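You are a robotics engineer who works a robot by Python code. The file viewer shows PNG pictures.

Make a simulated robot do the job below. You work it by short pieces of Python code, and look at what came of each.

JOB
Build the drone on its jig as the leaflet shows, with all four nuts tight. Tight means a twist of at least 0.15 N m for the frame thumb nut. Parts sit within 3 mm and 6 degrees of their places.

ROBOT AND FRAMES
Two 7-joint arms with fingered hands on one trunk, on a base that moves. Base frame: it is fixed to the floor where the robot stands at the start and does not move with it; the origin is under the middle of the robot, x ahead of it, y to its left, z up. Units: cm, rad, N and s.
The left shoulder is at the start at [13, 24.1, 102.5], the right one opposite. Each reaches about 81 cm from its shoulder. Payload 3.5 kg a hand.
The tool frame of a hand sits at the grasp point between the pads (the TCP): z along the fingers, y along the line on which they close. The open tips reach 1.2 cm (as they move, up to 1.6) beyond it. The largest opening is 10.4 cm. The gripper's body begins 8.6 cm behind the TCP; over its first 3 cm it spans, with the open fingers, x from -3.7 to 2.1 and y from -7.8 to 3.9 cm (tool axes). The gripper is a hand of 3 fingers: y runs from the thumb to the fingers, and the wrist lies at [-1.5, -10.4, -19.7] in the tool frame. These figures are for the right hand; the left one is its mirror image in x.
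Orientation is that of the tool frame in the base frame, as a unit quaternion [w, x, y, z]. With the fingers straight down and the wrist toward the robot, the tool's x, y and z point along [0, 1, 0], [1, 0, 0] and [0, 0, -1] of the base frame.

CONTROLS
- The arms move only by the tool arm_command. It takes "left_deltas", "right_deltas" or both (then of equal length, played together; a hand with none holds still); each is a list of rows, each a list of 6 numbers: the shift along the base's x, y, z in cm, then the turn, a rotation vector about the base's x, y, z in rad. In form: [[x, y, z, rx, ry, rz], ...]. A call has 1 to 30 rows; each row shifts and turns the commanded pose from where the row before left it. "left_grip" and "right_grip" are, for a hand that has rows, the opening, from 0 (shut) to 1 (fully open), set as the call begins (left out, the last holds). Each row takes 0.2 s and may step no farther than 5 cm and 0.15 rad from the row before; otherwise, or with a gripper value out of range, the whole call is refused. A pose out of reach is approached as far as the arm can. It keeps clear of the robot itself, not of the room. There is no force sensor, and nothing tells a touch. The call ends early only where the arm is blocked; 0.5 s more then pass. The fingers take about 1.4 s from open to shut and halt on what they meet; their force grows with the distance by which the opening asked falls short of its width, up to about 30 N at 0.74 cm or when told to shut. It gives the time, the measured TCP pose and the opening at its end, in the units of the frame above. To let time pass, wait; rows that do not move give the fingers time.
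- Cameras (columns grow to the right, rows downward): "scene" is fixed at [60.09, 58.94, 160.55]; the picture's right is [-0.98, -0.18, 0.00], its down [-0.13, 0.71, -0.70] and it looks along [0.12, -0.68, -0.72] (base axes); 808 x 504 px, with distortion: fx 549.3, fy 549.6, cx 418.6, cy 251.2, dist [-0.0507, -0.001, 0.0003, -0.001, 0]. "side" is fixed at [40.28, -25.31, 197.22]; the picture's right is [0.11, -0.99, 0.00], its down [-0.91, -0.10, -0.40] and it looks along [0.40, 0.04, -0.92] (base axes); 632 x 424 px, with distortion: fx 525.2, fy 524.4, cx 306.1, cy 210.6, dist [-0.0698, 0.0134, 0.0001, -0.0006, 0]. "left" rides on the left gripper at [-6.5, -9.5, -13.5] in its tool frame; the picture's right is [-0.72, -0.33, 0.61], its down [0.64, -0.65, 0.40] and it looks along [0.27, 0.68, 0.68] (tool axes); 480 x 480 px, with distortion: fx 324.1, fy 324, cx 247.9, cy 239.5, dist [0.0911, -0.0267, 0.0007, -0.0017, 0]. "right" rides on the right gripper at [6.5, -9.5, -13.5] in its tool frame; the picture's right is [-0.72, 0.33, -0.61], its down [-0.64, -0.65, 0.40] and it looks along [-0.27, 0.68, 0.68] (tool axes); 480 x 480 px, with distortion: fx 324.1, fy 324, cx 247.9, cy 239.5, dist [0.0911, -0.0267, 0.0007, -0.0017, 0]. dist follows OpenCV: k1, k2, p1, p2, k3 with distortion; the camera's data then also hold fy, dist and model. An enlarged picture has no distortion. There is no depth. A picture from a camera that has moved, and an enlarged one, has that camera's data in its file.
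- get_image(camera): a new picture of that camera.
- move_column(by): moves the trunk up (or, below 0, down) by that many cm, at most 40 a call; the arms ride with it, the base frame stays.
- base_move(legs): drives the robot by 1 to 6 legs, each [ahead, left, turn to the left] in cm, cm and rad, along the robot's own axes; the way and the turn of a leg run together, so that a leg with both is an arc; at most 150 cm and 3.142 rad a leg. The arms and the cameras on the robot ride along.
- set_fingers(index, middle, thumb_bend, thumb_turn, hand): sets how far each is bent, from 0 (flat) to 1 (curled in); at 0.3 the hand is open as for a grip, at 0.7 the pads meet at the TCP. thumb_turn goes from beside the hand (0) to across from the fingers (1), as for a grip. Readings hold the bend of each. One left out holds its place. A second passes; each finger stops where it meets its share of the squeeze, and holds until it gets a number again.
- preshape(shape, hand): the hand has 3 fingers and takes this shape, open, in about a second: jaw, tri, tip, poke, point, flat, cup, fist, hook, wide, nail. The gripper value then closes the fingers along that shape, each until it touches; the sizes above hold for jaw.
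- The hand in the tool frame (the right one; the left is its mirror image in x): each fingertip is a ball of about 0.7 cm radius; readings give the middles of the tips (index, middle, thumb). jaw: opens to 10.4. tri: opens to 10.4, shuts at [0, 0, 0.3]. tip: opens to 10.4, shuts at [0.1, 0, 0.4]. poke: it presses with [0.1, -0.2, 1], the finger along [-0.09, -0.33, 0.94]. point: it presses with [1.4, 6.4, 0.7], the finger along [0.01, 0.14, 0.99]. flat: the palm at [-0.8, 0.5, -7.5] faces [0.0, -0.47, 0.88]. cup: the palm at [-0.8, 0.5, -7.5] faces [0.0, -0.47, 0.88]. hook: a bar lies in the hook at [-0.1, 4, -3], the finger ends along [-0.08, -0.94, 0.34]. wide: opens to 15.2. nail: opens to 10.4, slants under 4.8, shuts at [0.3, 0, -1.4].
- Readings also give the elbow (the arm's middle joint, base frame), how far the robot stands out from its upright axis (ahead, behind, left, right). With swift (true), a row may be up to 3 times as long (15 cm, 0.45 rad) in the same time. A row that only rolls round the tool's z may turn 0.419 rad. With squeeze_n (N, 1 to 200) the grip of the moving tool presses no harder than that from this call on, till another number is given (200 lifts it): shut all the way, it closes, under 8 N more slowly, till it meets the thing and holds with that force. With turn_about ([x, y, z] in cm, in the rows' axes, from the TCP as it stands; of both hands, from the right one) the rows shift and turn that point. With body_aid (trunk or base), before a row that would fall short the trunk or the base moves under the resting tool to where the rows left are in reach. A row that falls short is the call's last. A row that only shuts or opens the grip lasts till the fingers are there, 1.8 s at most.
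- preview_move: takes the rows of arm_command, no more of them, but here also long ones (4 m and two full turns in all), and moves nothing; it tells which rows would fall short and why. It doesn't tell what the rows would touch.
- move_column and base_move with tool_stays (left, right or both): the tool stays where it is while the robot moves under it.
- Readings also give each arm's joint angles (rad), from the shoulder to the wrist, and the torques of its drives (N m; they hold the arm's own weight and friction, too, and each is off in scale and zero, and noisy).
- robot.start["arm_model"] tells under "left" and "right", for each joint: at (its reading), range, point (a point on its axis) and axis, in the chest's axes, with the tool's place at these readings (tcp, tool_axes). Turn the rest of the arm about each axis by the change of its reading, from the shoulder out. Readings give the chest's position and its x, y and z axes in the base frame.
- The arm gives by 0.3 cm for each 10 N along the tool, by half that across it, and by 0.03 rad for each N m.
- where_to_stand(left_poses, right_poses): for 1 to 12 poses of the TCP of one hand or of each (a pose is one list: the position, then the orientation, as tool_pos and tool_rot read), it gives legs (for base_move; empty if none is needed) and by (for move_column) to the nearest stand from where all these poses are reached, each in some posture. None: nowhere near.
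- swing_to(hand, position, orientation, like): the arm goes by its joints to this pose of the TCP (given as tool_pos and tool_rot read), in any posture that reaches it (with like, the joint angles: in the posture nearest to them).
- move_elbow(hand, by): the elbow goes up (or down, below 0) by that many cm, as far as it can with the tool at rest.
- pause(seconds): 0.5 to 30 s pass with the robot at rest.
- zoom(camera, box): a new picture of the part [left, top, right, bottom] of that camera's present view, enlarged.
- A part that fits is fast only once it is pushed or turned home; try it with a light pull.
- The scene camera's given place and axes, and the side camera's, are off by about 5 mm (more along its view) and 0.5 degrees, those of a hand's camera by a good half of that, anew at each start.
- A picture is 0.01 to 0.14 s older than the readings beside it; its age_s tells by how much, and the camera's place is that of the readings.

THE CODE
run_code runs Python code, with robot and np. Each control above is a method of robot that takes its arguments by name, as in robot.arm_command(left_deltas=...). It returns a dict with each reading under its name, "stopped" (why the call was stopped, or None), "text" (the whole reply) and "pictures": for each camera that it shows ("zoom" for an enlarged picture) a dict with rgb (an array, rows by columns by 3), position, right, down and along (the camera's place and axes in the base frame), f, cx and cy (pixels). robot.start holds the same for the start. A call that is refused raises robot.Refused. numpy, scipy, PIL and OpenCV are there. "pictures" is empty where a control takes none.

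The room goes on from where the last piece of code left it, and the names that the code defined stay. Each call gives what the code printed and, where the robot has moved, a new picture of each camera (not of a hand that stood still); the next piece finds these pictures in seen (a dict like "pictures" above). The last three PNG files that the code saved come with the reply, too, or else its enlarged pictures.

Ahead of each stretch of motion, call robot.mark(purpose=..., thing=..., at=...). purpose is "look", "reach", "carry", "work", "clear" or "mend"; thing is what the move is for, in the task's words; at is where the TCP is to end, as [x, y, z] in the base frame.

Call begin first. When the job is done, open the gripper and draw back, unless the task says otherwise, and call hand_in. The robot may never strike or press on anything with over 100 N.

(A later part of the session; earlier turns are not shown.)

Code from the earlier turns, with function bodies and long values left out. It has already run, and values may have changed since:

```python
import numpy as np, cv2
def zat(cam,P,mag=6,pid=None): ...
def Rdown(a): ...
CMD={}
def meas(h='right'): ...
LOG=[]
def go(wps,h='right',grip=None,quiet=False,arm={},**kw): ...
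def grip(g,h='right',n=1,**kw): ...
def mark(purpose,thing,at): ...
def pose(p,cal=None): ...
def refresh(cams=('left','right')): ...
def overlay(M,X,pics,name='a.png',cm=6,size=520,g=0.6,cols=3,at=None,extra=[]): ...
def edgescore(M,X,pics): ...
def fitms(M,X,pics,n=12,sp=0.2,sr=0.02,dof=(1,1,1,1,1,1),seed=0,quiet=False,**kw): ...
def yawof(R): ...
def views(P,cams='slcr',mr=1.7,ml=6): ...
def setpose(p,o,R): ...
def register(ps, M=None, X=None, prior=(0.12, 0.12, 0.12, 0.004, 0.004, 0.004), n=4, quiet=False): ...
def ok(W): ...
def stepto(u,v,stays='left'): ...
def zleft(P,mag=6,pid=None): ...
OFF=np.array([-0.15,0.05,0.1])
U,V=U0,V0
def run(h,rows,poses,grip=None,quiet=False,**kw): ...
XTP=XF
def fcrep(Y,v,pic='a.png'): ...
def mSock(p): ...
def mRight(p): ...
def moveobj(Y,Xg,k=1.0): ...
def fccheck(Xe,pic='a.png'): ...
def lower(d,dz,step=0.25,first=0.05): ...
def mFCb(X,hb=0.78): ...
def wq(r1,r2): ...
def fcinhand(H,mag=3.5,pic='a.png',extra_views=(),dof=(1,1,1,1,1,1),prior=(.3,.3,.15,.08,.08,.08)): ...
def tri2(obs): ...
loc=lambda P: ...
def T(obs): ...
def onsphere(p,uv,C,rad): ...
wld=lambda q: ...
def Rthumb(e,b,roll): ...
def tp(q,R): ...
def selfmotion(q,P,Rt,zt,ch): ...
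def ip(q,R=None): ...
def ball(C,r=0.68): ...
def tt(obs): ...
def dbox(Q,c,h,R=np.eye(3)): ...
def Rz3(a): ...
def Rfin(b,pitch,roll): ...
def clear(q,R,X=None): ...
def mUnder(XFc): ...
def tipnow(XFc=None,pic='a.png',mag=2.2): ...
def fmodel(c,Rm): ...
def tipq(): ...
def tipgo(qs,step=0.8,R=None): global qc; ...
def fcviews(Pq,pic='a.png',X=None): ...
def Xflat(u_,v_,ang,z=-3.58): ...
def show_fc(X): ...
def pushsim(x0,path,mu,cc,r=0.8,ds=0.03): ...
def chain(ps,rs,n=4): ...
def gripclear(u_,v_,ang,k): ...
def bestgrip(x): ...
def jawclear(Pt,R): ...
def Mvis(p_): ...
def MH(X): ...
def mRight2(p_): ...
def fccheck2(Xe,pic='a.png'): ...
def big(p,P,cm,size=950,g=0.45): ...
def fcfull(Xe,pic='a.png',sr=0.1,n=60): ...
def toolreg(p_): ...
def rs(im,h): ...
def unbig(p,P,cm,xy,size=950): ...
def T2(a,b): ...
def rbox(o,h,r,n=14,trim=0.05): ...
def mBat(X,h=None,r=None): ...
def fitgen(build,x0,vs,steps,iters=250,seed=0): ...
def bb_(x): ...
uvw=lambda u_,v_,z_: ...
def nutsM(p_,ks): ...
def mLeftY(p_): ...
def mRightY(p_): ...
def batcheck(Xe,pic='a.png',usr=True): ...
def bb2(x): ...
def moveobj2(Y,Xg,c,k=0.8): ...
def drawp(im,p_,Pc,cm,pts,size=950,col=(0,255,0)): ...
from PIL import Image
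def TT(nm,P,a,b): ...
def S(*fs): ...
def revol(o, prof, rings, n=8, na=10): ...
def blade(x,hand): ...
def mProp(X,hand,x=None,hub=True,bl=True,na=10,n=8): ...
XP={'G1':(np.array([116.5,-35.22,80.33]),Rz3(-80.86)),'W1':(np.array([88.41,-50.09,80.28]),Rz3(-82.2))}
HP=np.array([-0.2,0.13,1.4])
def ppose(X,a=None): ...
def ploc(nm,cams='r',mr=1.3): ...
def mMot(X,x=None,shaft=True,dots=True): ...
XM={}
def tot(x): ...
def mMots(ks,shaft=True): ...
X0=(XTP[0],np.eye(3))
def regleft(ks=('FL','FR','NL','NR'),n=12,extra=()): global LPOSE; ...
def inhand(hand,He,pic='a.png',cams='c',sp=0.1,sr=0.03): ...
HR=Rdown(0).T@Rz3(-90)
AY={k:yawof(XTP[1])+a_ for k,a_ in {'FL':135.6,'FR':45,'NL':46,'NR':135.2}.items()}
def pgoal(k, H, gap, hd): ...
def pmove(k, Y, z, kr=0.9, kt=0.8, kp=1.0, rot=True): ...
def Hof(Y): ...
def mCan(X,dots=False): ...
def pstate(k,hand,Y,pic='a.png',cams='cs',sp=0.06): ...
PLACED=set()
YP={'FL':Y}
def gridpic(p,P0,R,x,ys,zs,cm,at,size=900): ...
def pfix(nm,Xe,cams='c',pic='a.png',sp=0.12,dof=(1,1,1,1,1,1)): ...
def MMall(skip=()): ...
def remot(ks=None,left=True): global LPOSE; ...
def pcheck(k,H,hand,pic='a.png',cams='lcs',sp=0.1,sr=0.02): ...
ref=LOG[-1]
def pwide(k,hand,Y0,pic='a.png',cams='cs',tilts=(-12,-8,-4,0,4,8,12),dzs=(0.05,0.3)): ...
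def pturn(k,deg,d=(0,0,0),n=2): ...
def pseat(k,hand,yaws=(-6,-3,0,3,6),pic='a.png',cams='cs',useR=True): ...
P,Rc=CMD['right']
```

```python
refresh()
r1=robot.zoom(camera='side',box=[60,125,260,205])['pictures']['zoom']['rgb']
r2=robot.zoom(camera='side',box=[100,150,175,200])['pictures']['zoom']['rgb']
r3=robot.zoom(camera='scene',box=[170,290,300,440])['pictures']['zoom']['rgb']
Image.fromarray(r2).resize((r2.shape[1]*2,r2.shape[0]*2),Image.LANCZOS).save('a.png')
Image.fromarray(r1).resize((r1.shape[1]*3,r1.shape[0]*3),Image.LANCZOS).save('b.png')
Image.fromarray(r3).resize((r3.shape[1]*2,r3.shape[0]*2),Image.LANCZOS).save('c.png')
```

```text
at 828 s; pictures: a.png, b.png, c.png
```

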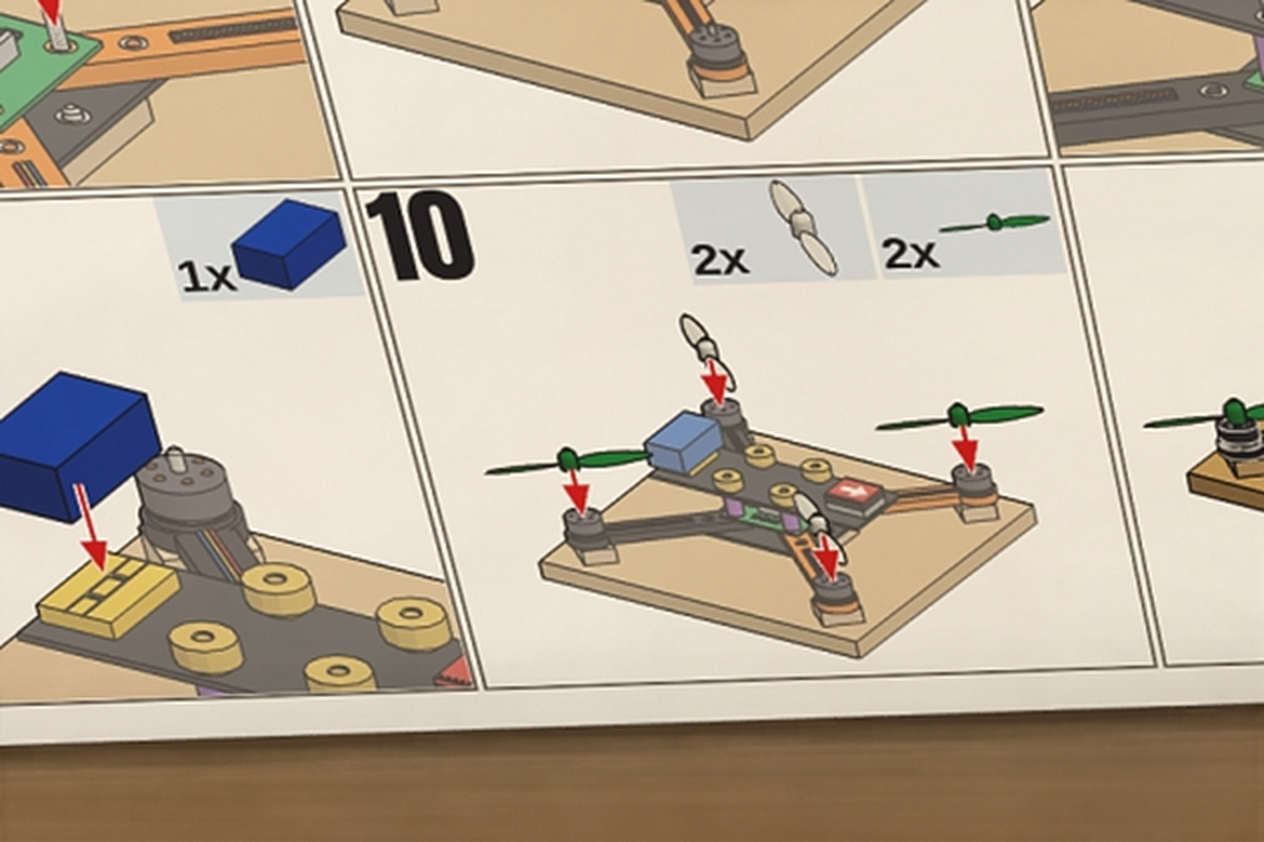

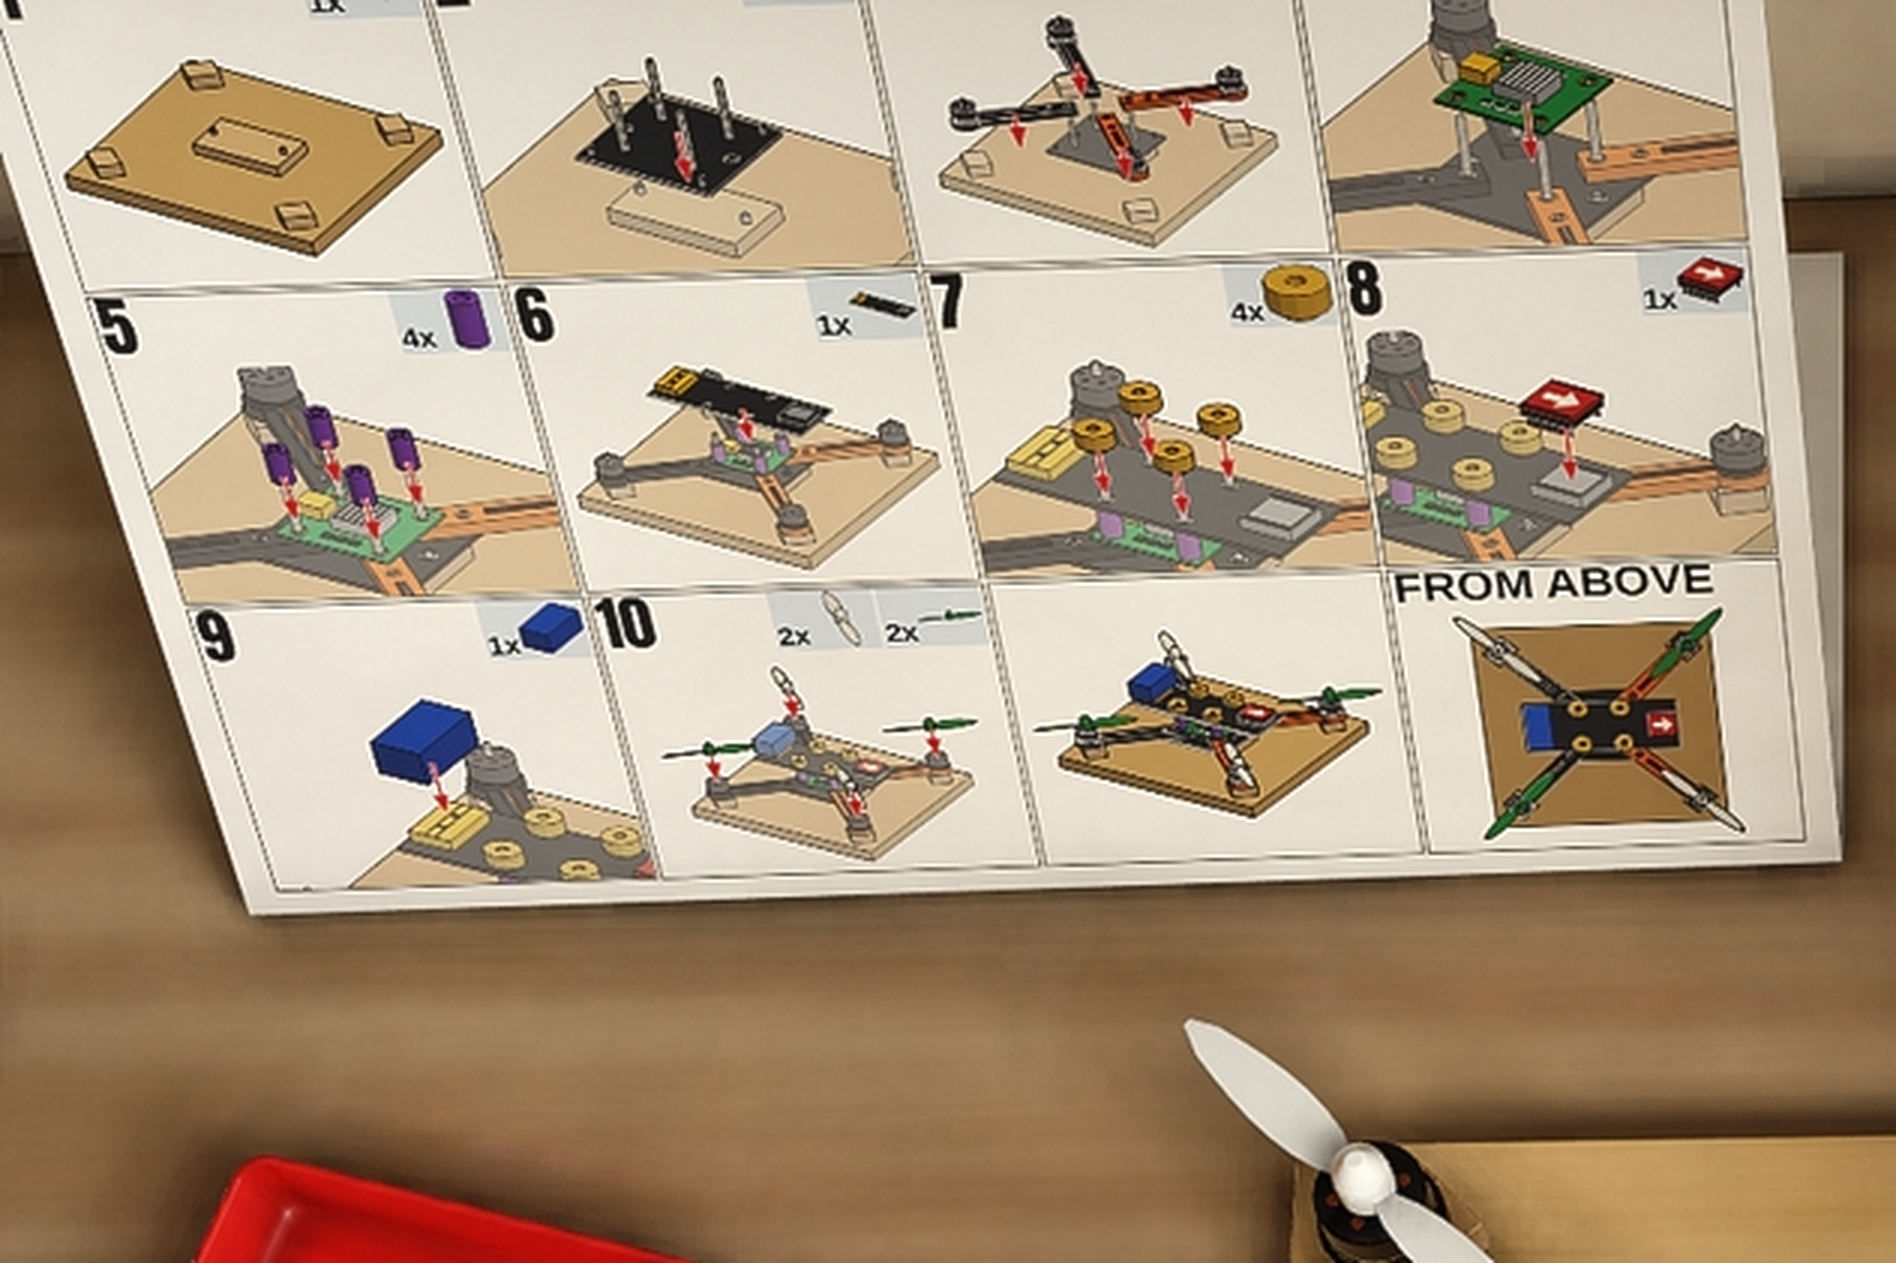

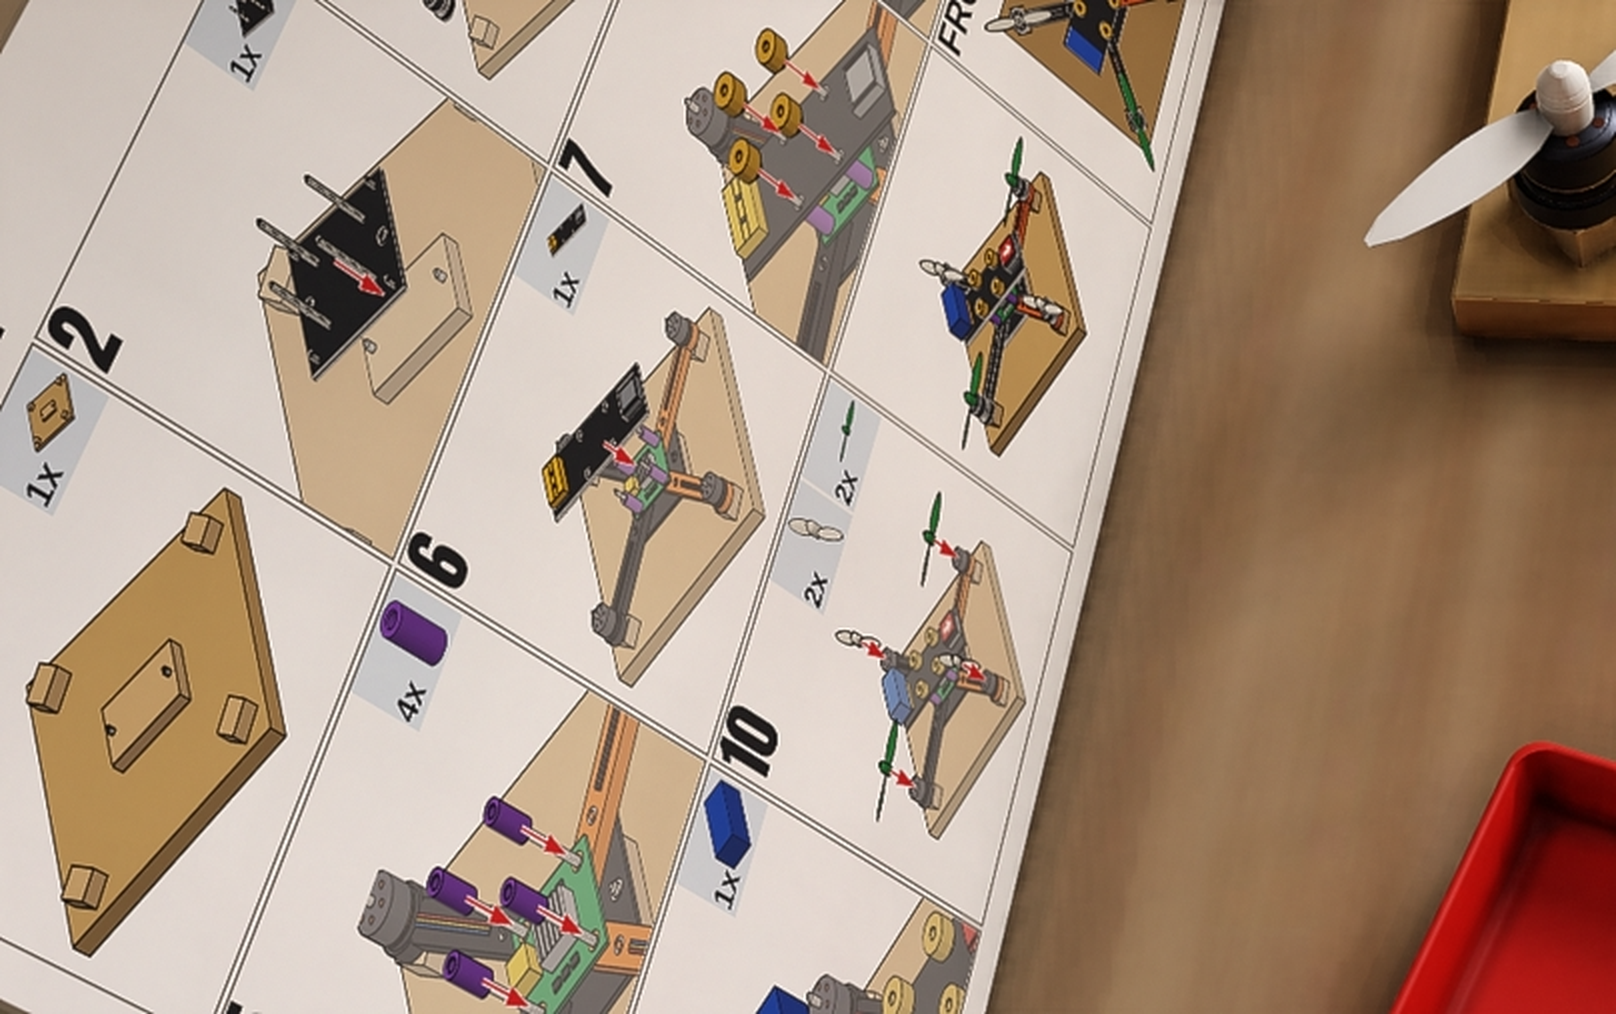

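```python
P,Rc=CMD['right']
run('right',[[0,0,0,0,0,0],[0,0,0,0,0,0],[0,0,0.5,0,0,0],[0,0,0.75,0,0,0]],[(P+[0,0,z_],Rc) for z_ in (0,0,0,.5,1.25)],0.15,squeeze_n=12)
ref=LOG[-1]
Y=pseat('FR',1,yaws=(-6,-3,0,3,6))
```

```text
t 830.0 right [ 85.31 -18.35  89.22] a 58.5 z [ 0.074  0.05  -0.996] w 1.57 | meas-cmd [ 0.037 -0.089 -0.052] [-1.547 -2.435 -2.167] | elbow [71.5, -55.55, 105.26] q [2.346, 1.442, -1.862, 2.283, 1.414, -1.0, 0.426] 
reg left [ 0.005  0.008 -0.015] [-0.075  0.701 -0.031] score 0.054
score 0.121 motor moved [ 0.002  0.017 -0.007] hub - can [-0.005  0.019 -0.015] tilt along/across arm [-0.338 -0.943] yaw err 0.4 in hand [-0.058  0.027  2.797]
at 830 s; pictures: scene, right, side, a.png
```

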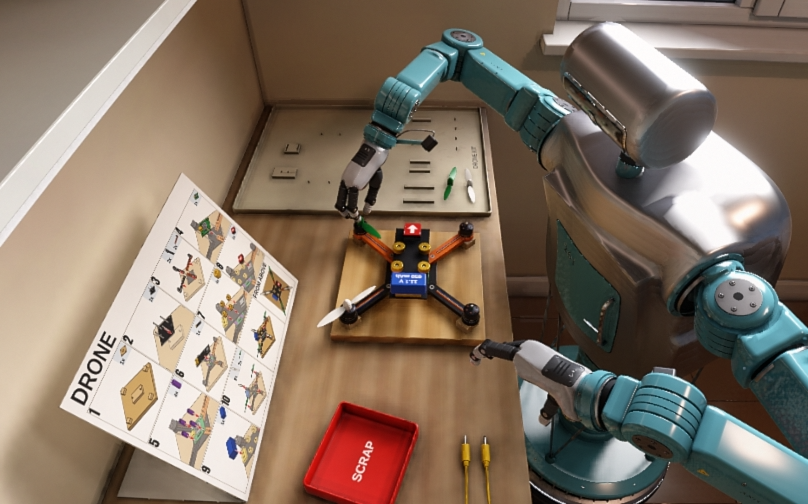

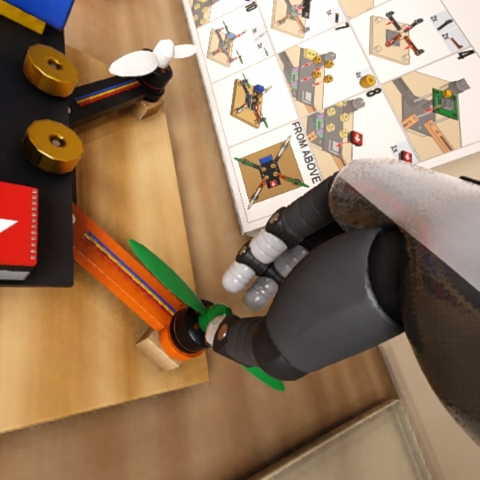

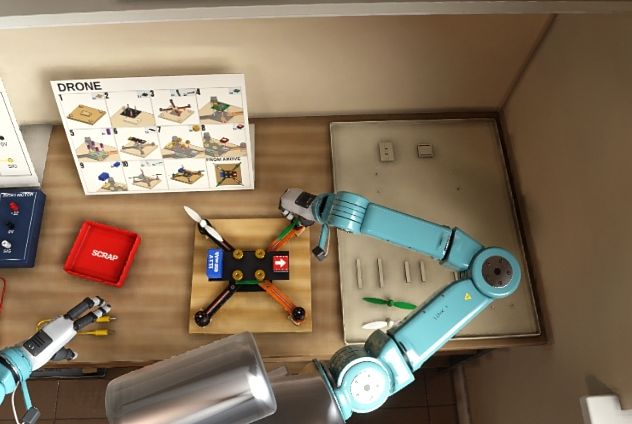

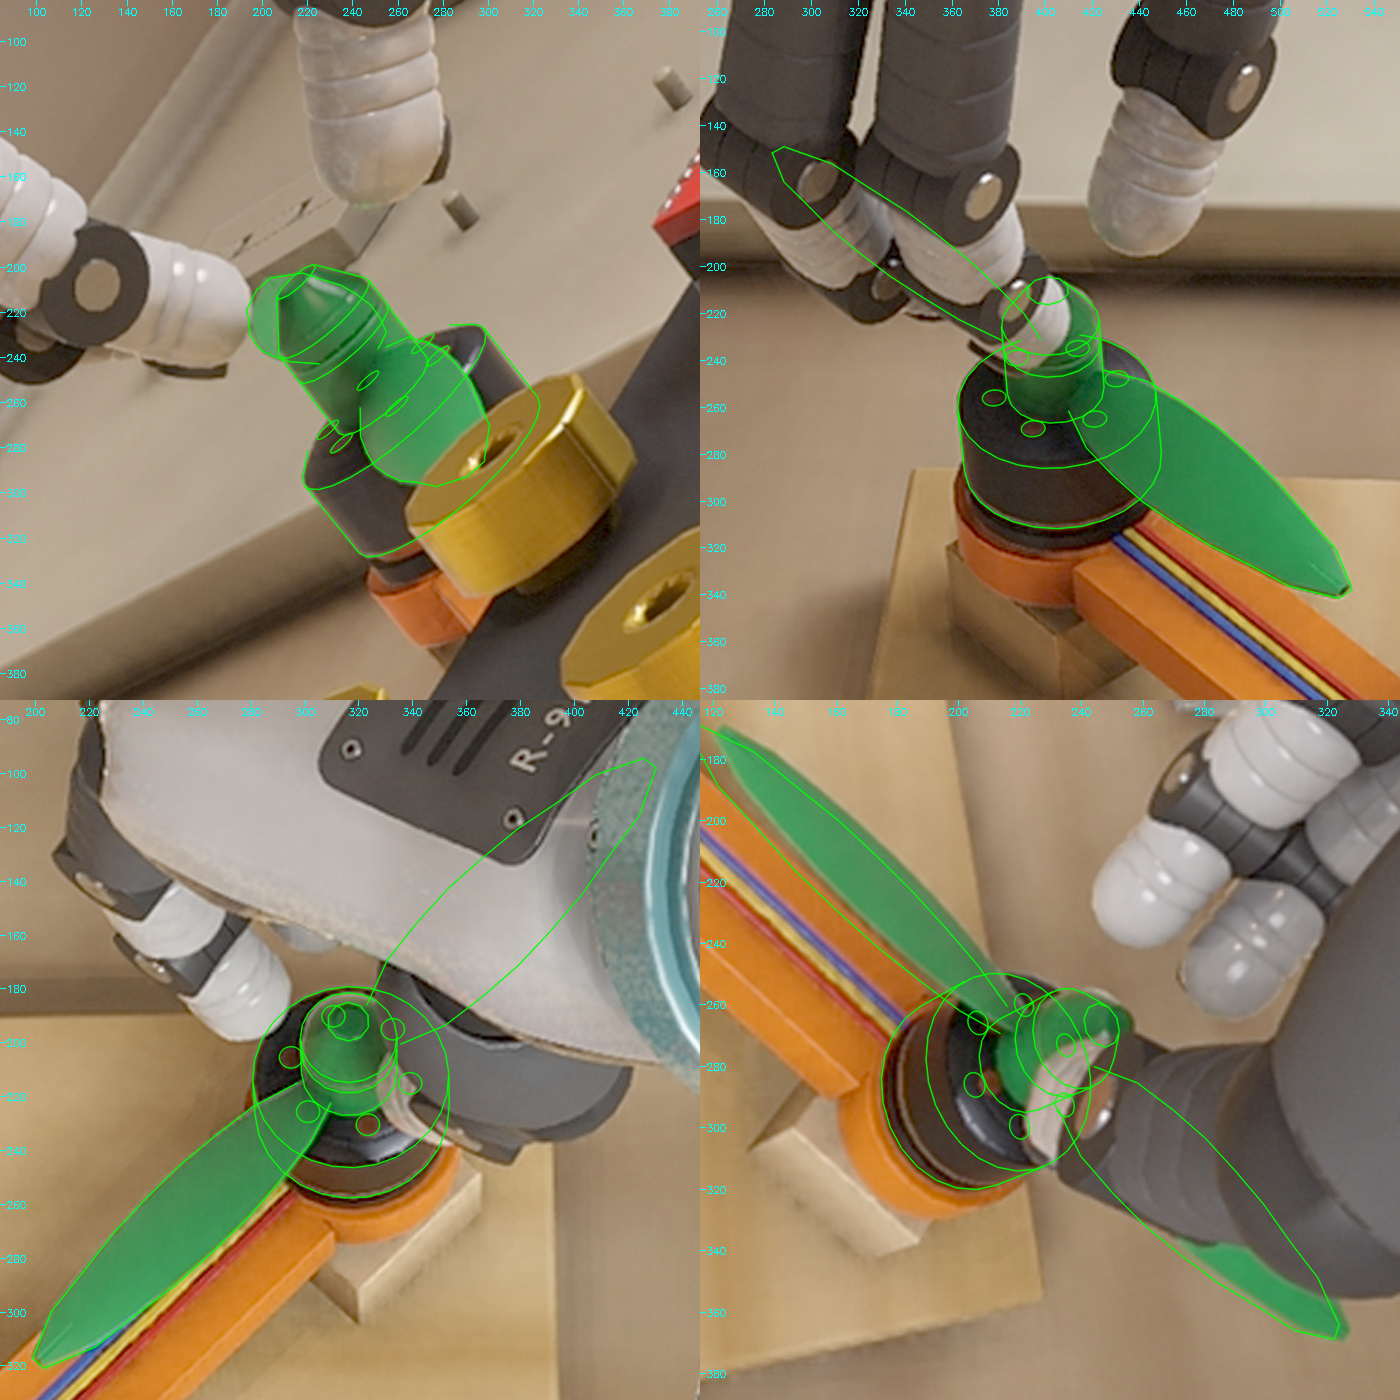

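```python
def overhub(k,zc,off=(-0.24,0.08,0.36)):
    P,Rc=CMD['right']; c,R=meas(); return P+(XM[k][0]+OFF+[0,0,zc]-R@np.array(off))-c
P,Rc=CMD['right']; P1=overhub('FR',2.45); P2=overhub('FR',1.35); print(P,P1,P2)
rows=[];poses=[(P,Rc)]
for Q in (P1,P1,P1+(P2-P1)*0.35,P1+(P2-P1)*0.7,P2):
    rows.append(list(Q-poses[-1][0])+[0,0,0]); poses.append((Q,Rc))
run('right',rows,poses,0.0,squeeze_n=12)
print(wq(LOG[-1],ref))
Y=pseat('FR',1,yaws=(-6,-3,0,3,6),useR=False)
```

```text
[ 85.273 -18.261  89.272] [ 85.275 -18.126  89.306] [ 85.275 -18.126  88.206]
t 831.3 right [ 85.18 -18.11  88.91] a 58.5 z [ 0.086  0.055 -0.995] w 0.14 | meas-cmd [-0.095  0.016  0.704] [  3.435 -14.218  -2.29 ] | elbow [71.86, -55.75, 105.37] q [2.327, 1.44, -1.868, 2.29, 1.379, -0.977, 0.443] 
t 831.3 force on hand (tool) [ -1.2   1.4 -11.2] Tz -0.00 +- 0.09 res [-1.5  2.7  0.5  1.4 -0.9  0.7  0.1] dtau [-5.01  1.47 -3.94  1.31  0.44 -1.1  -0.08] tips [[0.58, 0.59, 0.28], [-1.05, 0.56, 0.32], [0.07, -0.74, 0.21]]
reg left [-0.035  0.016 -0.009] [-0.165  0.628  0.055] score 0.054
score 0.113 motor moved [ 0.015 -0.009 -0.03 ] hub - can [ 0.044 -0.032  0.162] tilt along/across arm [-2.495  0.499] yaw err -0.0 in hand [-0.388 -0.129  2.335]
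at 831 s; pictures: scene, right, side, a.png
```

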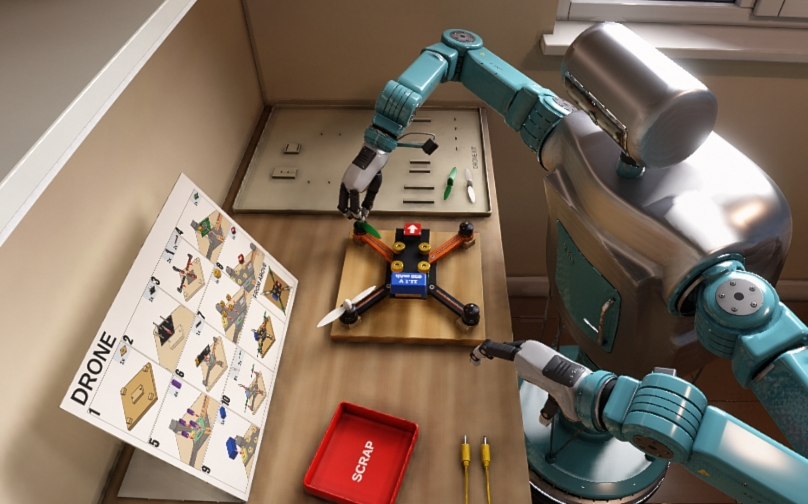

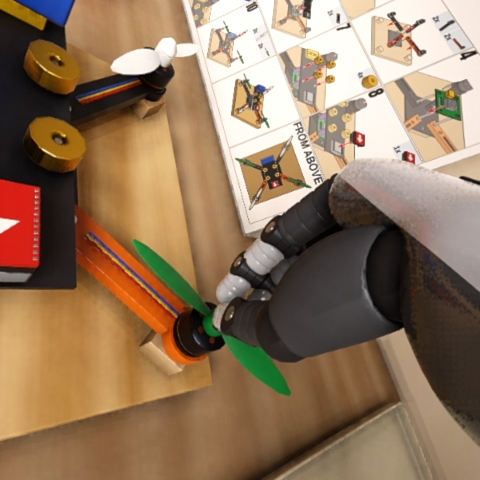

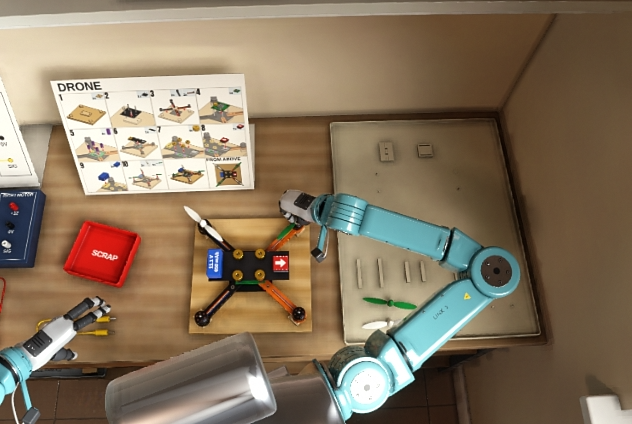

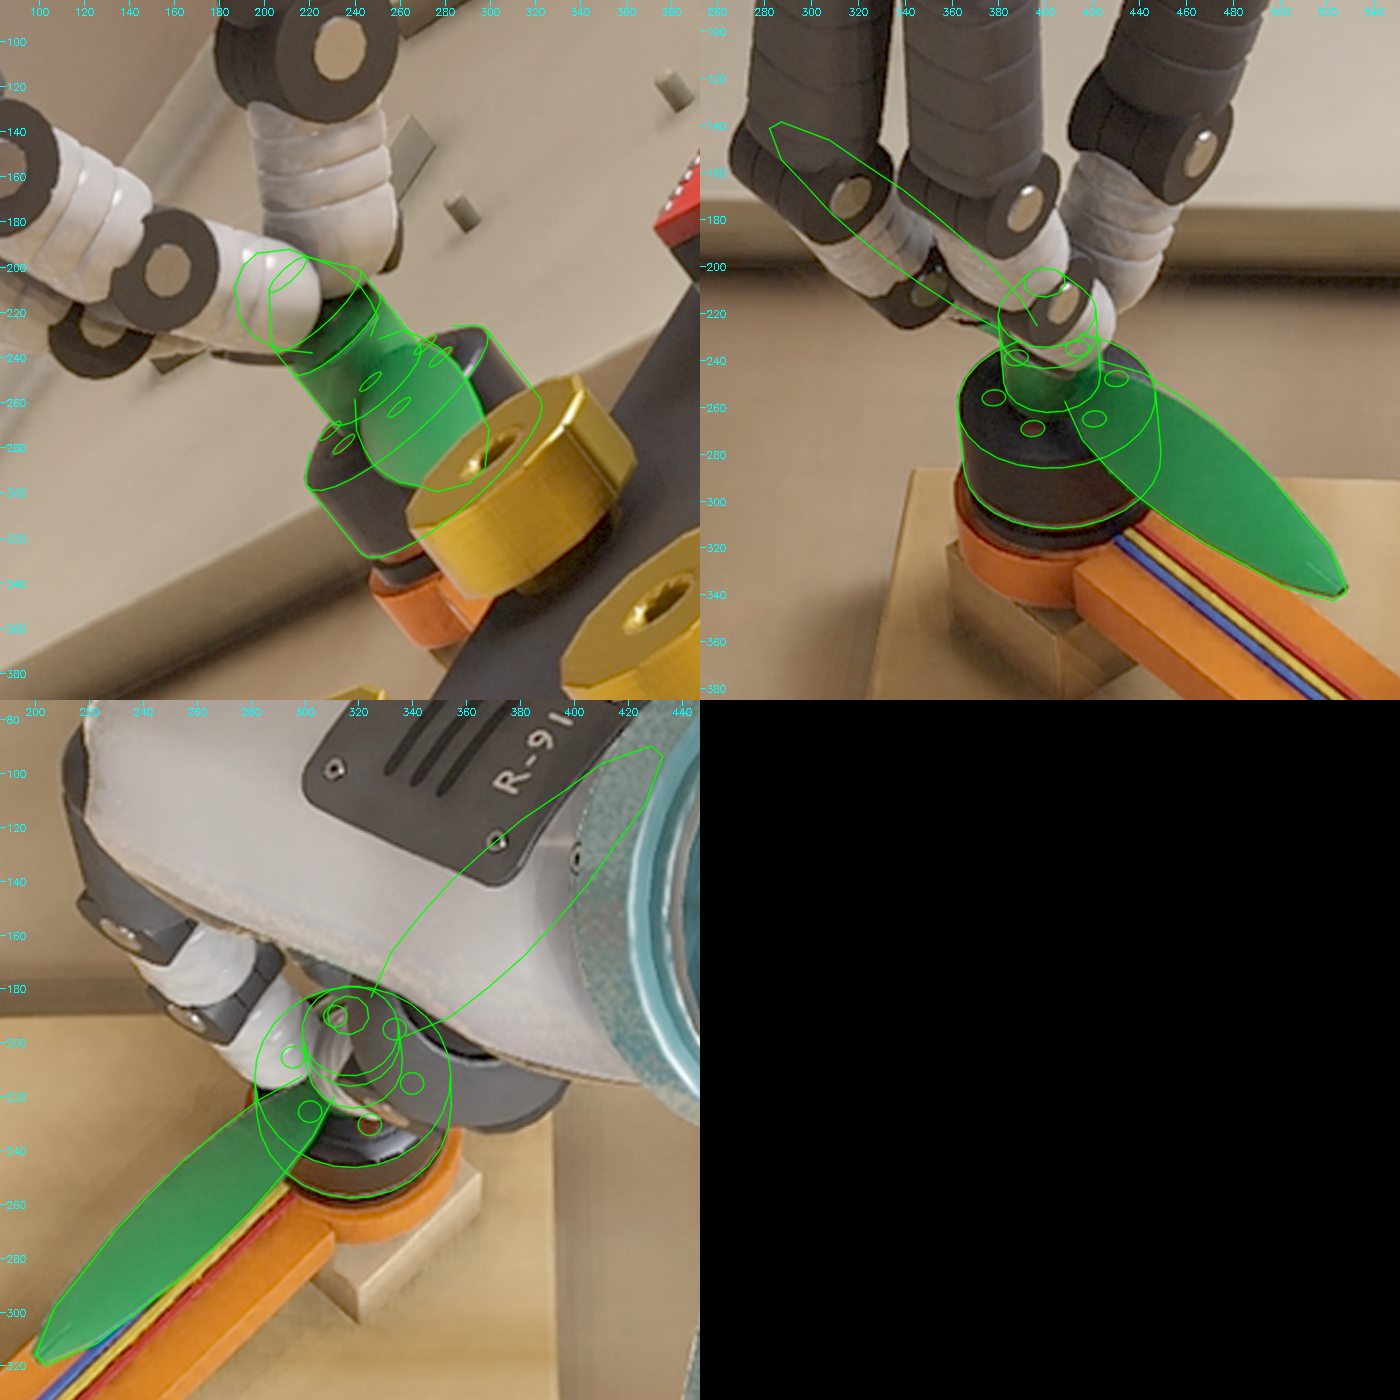

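```python
P,Rc=CMD['right']; P1=P+[0,0,0.85]; P2=np.r_[P[:2]+[0.0,-0.05],P[2]-0.45]
run('right',[[0,0,0.85,0,0,0]],[(P,Rc),(P1,Rc)],quiet=True)
rows=[];poses=[(P1,Rc)]
for Q in (P1,P1,(P1+P2)/2,P2):
    rows.append(list(Q-poses[-1][0])+[0,0,0]); poses.append((Q,Rc))
run('right',rows,poses,0.15,quiet=True)
grip(0.05,squeeze_n=6); ref=LOG[-1]
Y=pseat('FR',1,yaws=(-6,-3,0,3,6),pic=None)
P,Rc=CMD['right']
run('right',[[0,0,0.2,0,0,0],[0,0,0.15,0,0,0]],[(P,Rc),(P+[0,0,0.2],Rc),(P+[0,0,0.35],Rc)])
print(wq(LOG[-1],ref))
Y=pseat('FR',1,yaws=(-6,-3,0,3,6))
```

```text
t 834.7 right [ 85.14 -18.33  87.84] a 58.5 z [ 0.074  0.05  -0.996] w 1.14 | meas-cmd [-0.135 -0.154  0.084] [-1.547 -2.435 -2.167] | elbow [71.34, -55.56, 104.83] q [2.299, 1.45, -1.873, 2.297, 1.36, -0.963, 0.443] 
  tips [[0.56, 0.99, 0.31], [-1.22, 1.2, 0.39], [0.07, -1.07, 0.15]] [0.69, 0.66, 0.66, 1.0]
reg left [ 0.018  0.011 -0.025] [-0.097  1.132  0.437] score 0.054
score 0.110 motor moved [-0.029  0.032  0.009] hub - can [ 0.039 -0.052 -0.05 ] tilt along/across arm [-0.386 -0.617] yaw err -0.0 in hand [-0.305  0.168  1.452]
t 835.6 right [ 85.11 -18.28  88.08] a 58.5 z [ 0.074  0.048 -0.996] w 0.93 | meas-cmd [-0.165 -0.104 -0.026] [-3.471 -1.893 -2.223] | elbow [71.69, -55.71, 105.12] q [2.302, 1.447, -1.868, 2.292, 1.372, -0.97, 0.438] 
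t 835.6 force on hand (tool) [ 1.7 -1.1  3.2] Tz -0.01 +- 0.09 res [ 1.  -1.1 -0.5 -0.2  0.1 -0.3  0. ] dtau [ 1.93 -0.41  1.16 -0.86 -0.45  0.29 -0.03] tips [[0.56, 0.99, 0.31], [-1.06, 1.03, 0.46], [0.07, -1.08, 0.17]]
reg left [ 0.01   0.008 -0.02 ] [0.14  1.043 0.219] score 0.054
score 0.112 motor moved [-0.014  0.007 -0.014] hub - can [ 0.062 -0.115 -0.099] tilt along/across arm [0.136 0.002] yaw err -0.5 in hand [-0.422  0.065  1.761]
at 836 s; pictures: scene, right, side, a.png
```

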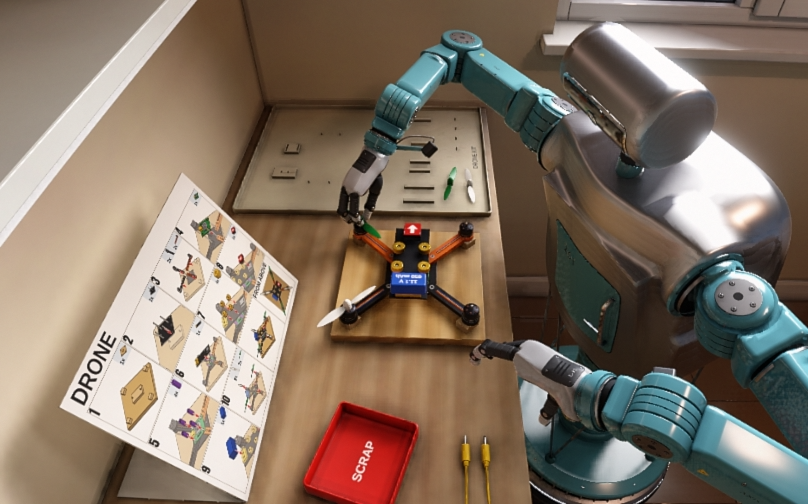

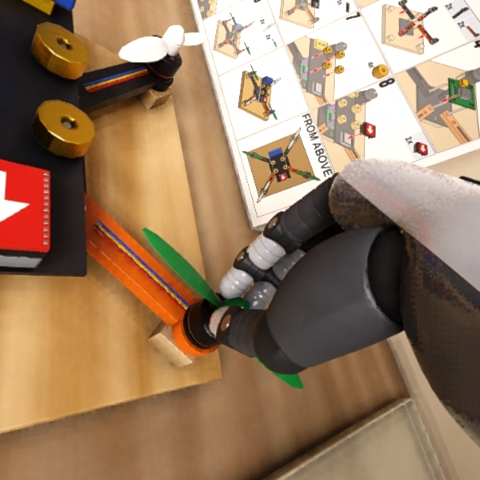

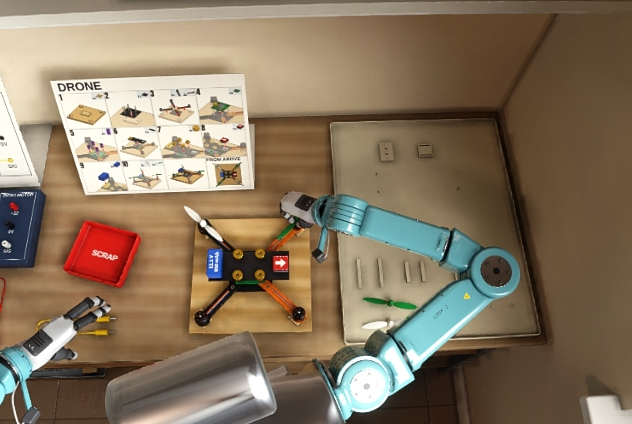

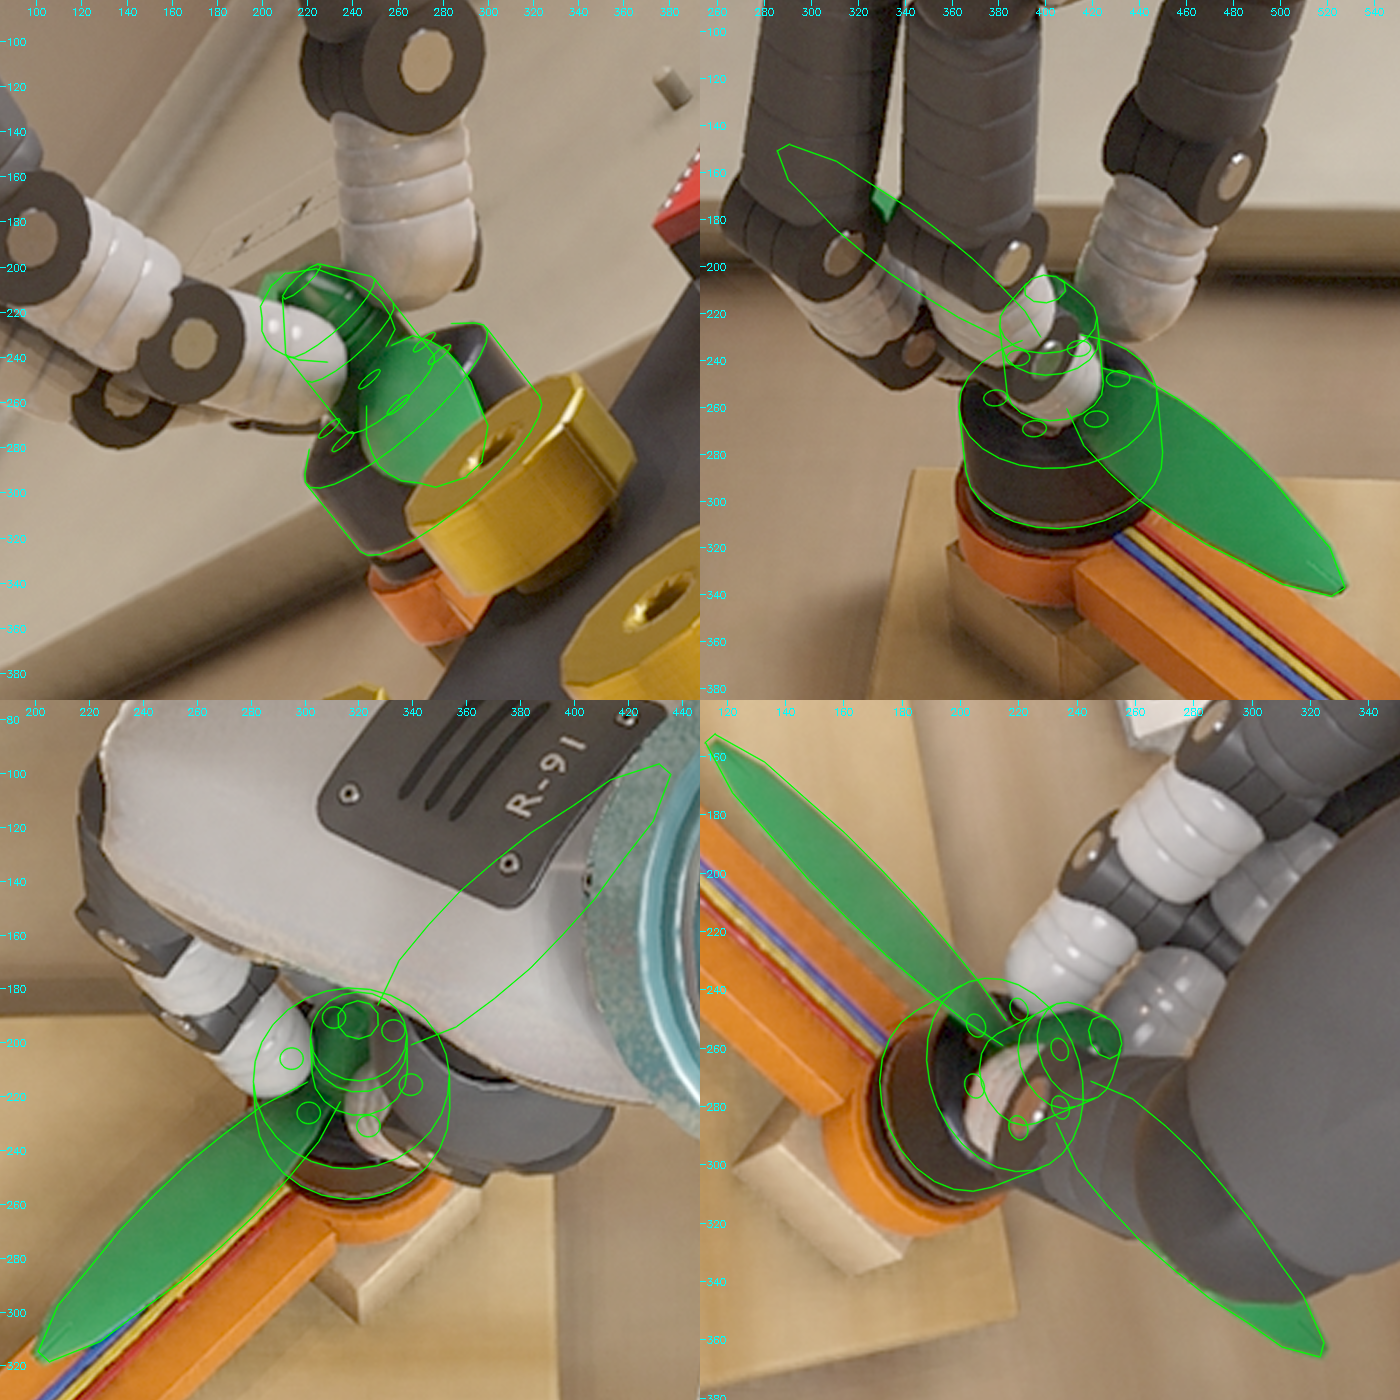

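```python
PLACED.add('FR'); YP['FR']=Y
P,Rc=CMD['right']; mark('clear','green propeller',P+[0,0,4.5])
run('right',[[0,0,0,0,0,0],[0,0,0.6,0,0,0]],[(P,Rc),(P,Rc),(P+[0,0,.6],Rc)],0.17,quiet=True,squeeze_n=12)
go([(P+[0,0,2.5],None),(P+[0,0,4.6]+3*U+0.5*V,Rdown(40))],blend=1.5)
Pg,Rg=ppose(XP['W2']); mark('reach','white propeller',Pg)
stepto(35,24.5)
Wr=[(uvw(42,62.5,90.5),Rdown(22)),(Pg-1.5*U+0.3*V+[0,0,4.6],Rg),(Pg+[0,0,2.3],Rg)]
print(ok(Wr))
Pt,Rt=pgoal('NR',(HP,HR),0.4,-37)
print(ok(Wr+[(Pg,Rg),(Pg+[0,0,5],Rg),(uvw(40,62,91),Rdown(-15)),(Pt+[0,0,2],Rt),(Pt-[0,0,1.4],Rt)]))
```

```text
t 838.6 right [ 86.15 -21.16  92.63] a 39.8 z [ 0.004  0.005 -1.   ] w 1.73 | meas-cmd [-0.063 -0.091 -0.076] [ 4.591 -4.347 -2.764] | elbow [71.58, -55.45, 106.16] q [2.391, 1.426, -1.754, 2.264, 1.417, -1.269, 0.723] 
stand [6.25, -16.67, 0.539] [35.05  24.562] [54.56, 18.74, 95.27] None
t 843.6 right [ 64.69 -18.75  92.61] a 39.8 z [ 0.003  0.007 -1.   ] w 1.73 | meas-cmd [0. 0. 0.] [0. 0. 0.] | elbow [50.16, -52.67, 106.08] q [2.388, 1.424, -1.756, 2.265, 1.415, -1.267, 0.723] 
9 rows: every row is in reach
elbow min z 102 max u 65 end [ 33. -61. 103.] min margins [0.63 0.47 0.86 0.24 1.46 0.69 2.28] q end [ 1.87  2.09 -1.53  2.26  1.27 -1.02  0.56]
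True
18 rows: every row is in reach
elbow min z 99 max u 65 end [ 57. -43.  99.] min margins [ 0.63  0.47  0.86  0.16  1.46 -0.3   0.91] q end [ 1.59  1.01 -1.06  2.25  1.04 -2.29  2.1 ]
True
at 844 s; pictures: scene, right, side
```

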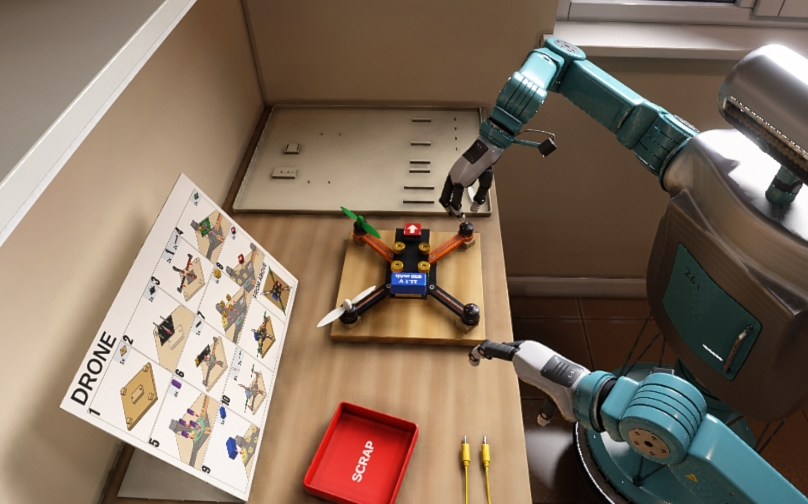

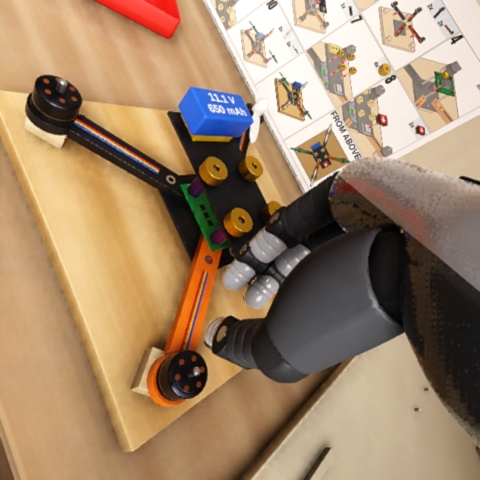

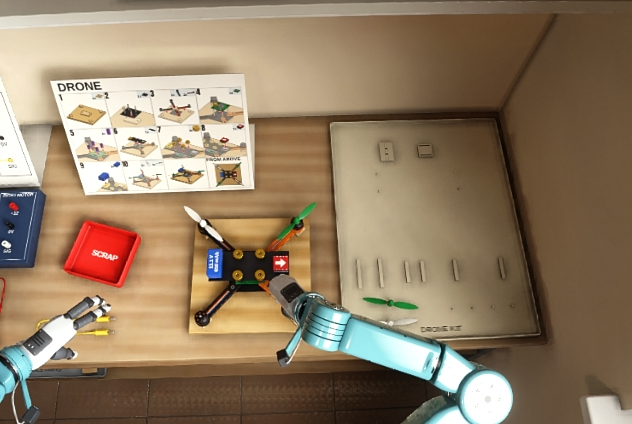

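```python
go(Wr,blend=3.0)
refresh(('left',)); p_=zat('left',XTP[0],3); LPOSE_old=LPOSE
ps=[zat('left',XM[k][0]+[0,0,0.3],5) for k in XM]+[zat('left',wld((-3,-3,-1)),1.6)]
for q_ in ps: q_['shot']=None
remot(left=False)
register(ps,MMall(),X0,prior=(.3,.3,.3,.005,.005,.005),n=40); LPOSE=pose(ps[0])
ps=[zleft(XM[k][0]+[0,0,0.3],6) for k in XM]; register(ps,MMall(),X0,prior=(.1,.1,.1,.003,.003,.003),n=12); LPOSE=pose(ps[0])
ims=[]
for i,k in enumerate(XM):
    overlay(mCan(XM[k],True),XM[k],[ps[i]],name='c.png',cm=2.2,size=450,cols=1,at=XM[k][0]+[0,0,0.4]); ims.append(np.array(Image.open('c.png').resize((450,450))))
Image.fromarray(np.concatenate(ims,1)).save('c.png')
Xn,p=ploc('W2')
```

```text
t 846.0 right [ 65.76 -41.39  84.14] a 14.0 z [ 0.    -0.003 -1.   ] w 1.73 | meas-cmd [ 0.098 -0.135  0.014] [-2.808 -0.339  3.751] | elbow [33.57, -60.48, 96.11] q [2.325, 2.117, -1.782, 2.26, 1.223, -1.265, 0.454] 
FL [82.669  2.809 86.339] moved [ 0. -0.  0.] angle 135.29 score 0.121 prop [-0.018 -0.009  0.064] tilt [-0.842  0.417] yaw err 0.8
FR [ 85.726 -18.292  86.368] moved [-0.01  0.01  0.01] angle 44.72 score 0.114 prop [ 0.015 -0.011 -0.027] tilt [-0.707 -0.457] yaw err -0.2
NL [61.587 -0.619 86.332] moved [0.   0.   0.01] angle -133.82 score 0.183 
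NR [ 64.831 -21.299  86.335] moved [ 0.   -0.   -0.01] angle -44.97 score 0.187 
reg left [-0.111  0.002 -0.259] [-0.791  3.974  0.838] score 0.064
reg left [ 0.002 -0.002  0.009] [-0.32  -0.192 -0.032] score 0.037
fit [ 65.895 -41.553  80.577] yaw -76.58 z [0. 0. 1.] inl [(96, 109)] sd [0.048 0.02  0.075 0.003]
in tool [-0.071  0.006  3.5  ] shift [-0.09  -0.085  0.251] yaw -0.33419870043611866
at 846 s; pictures: scene, right, side, c.png, a.png
```

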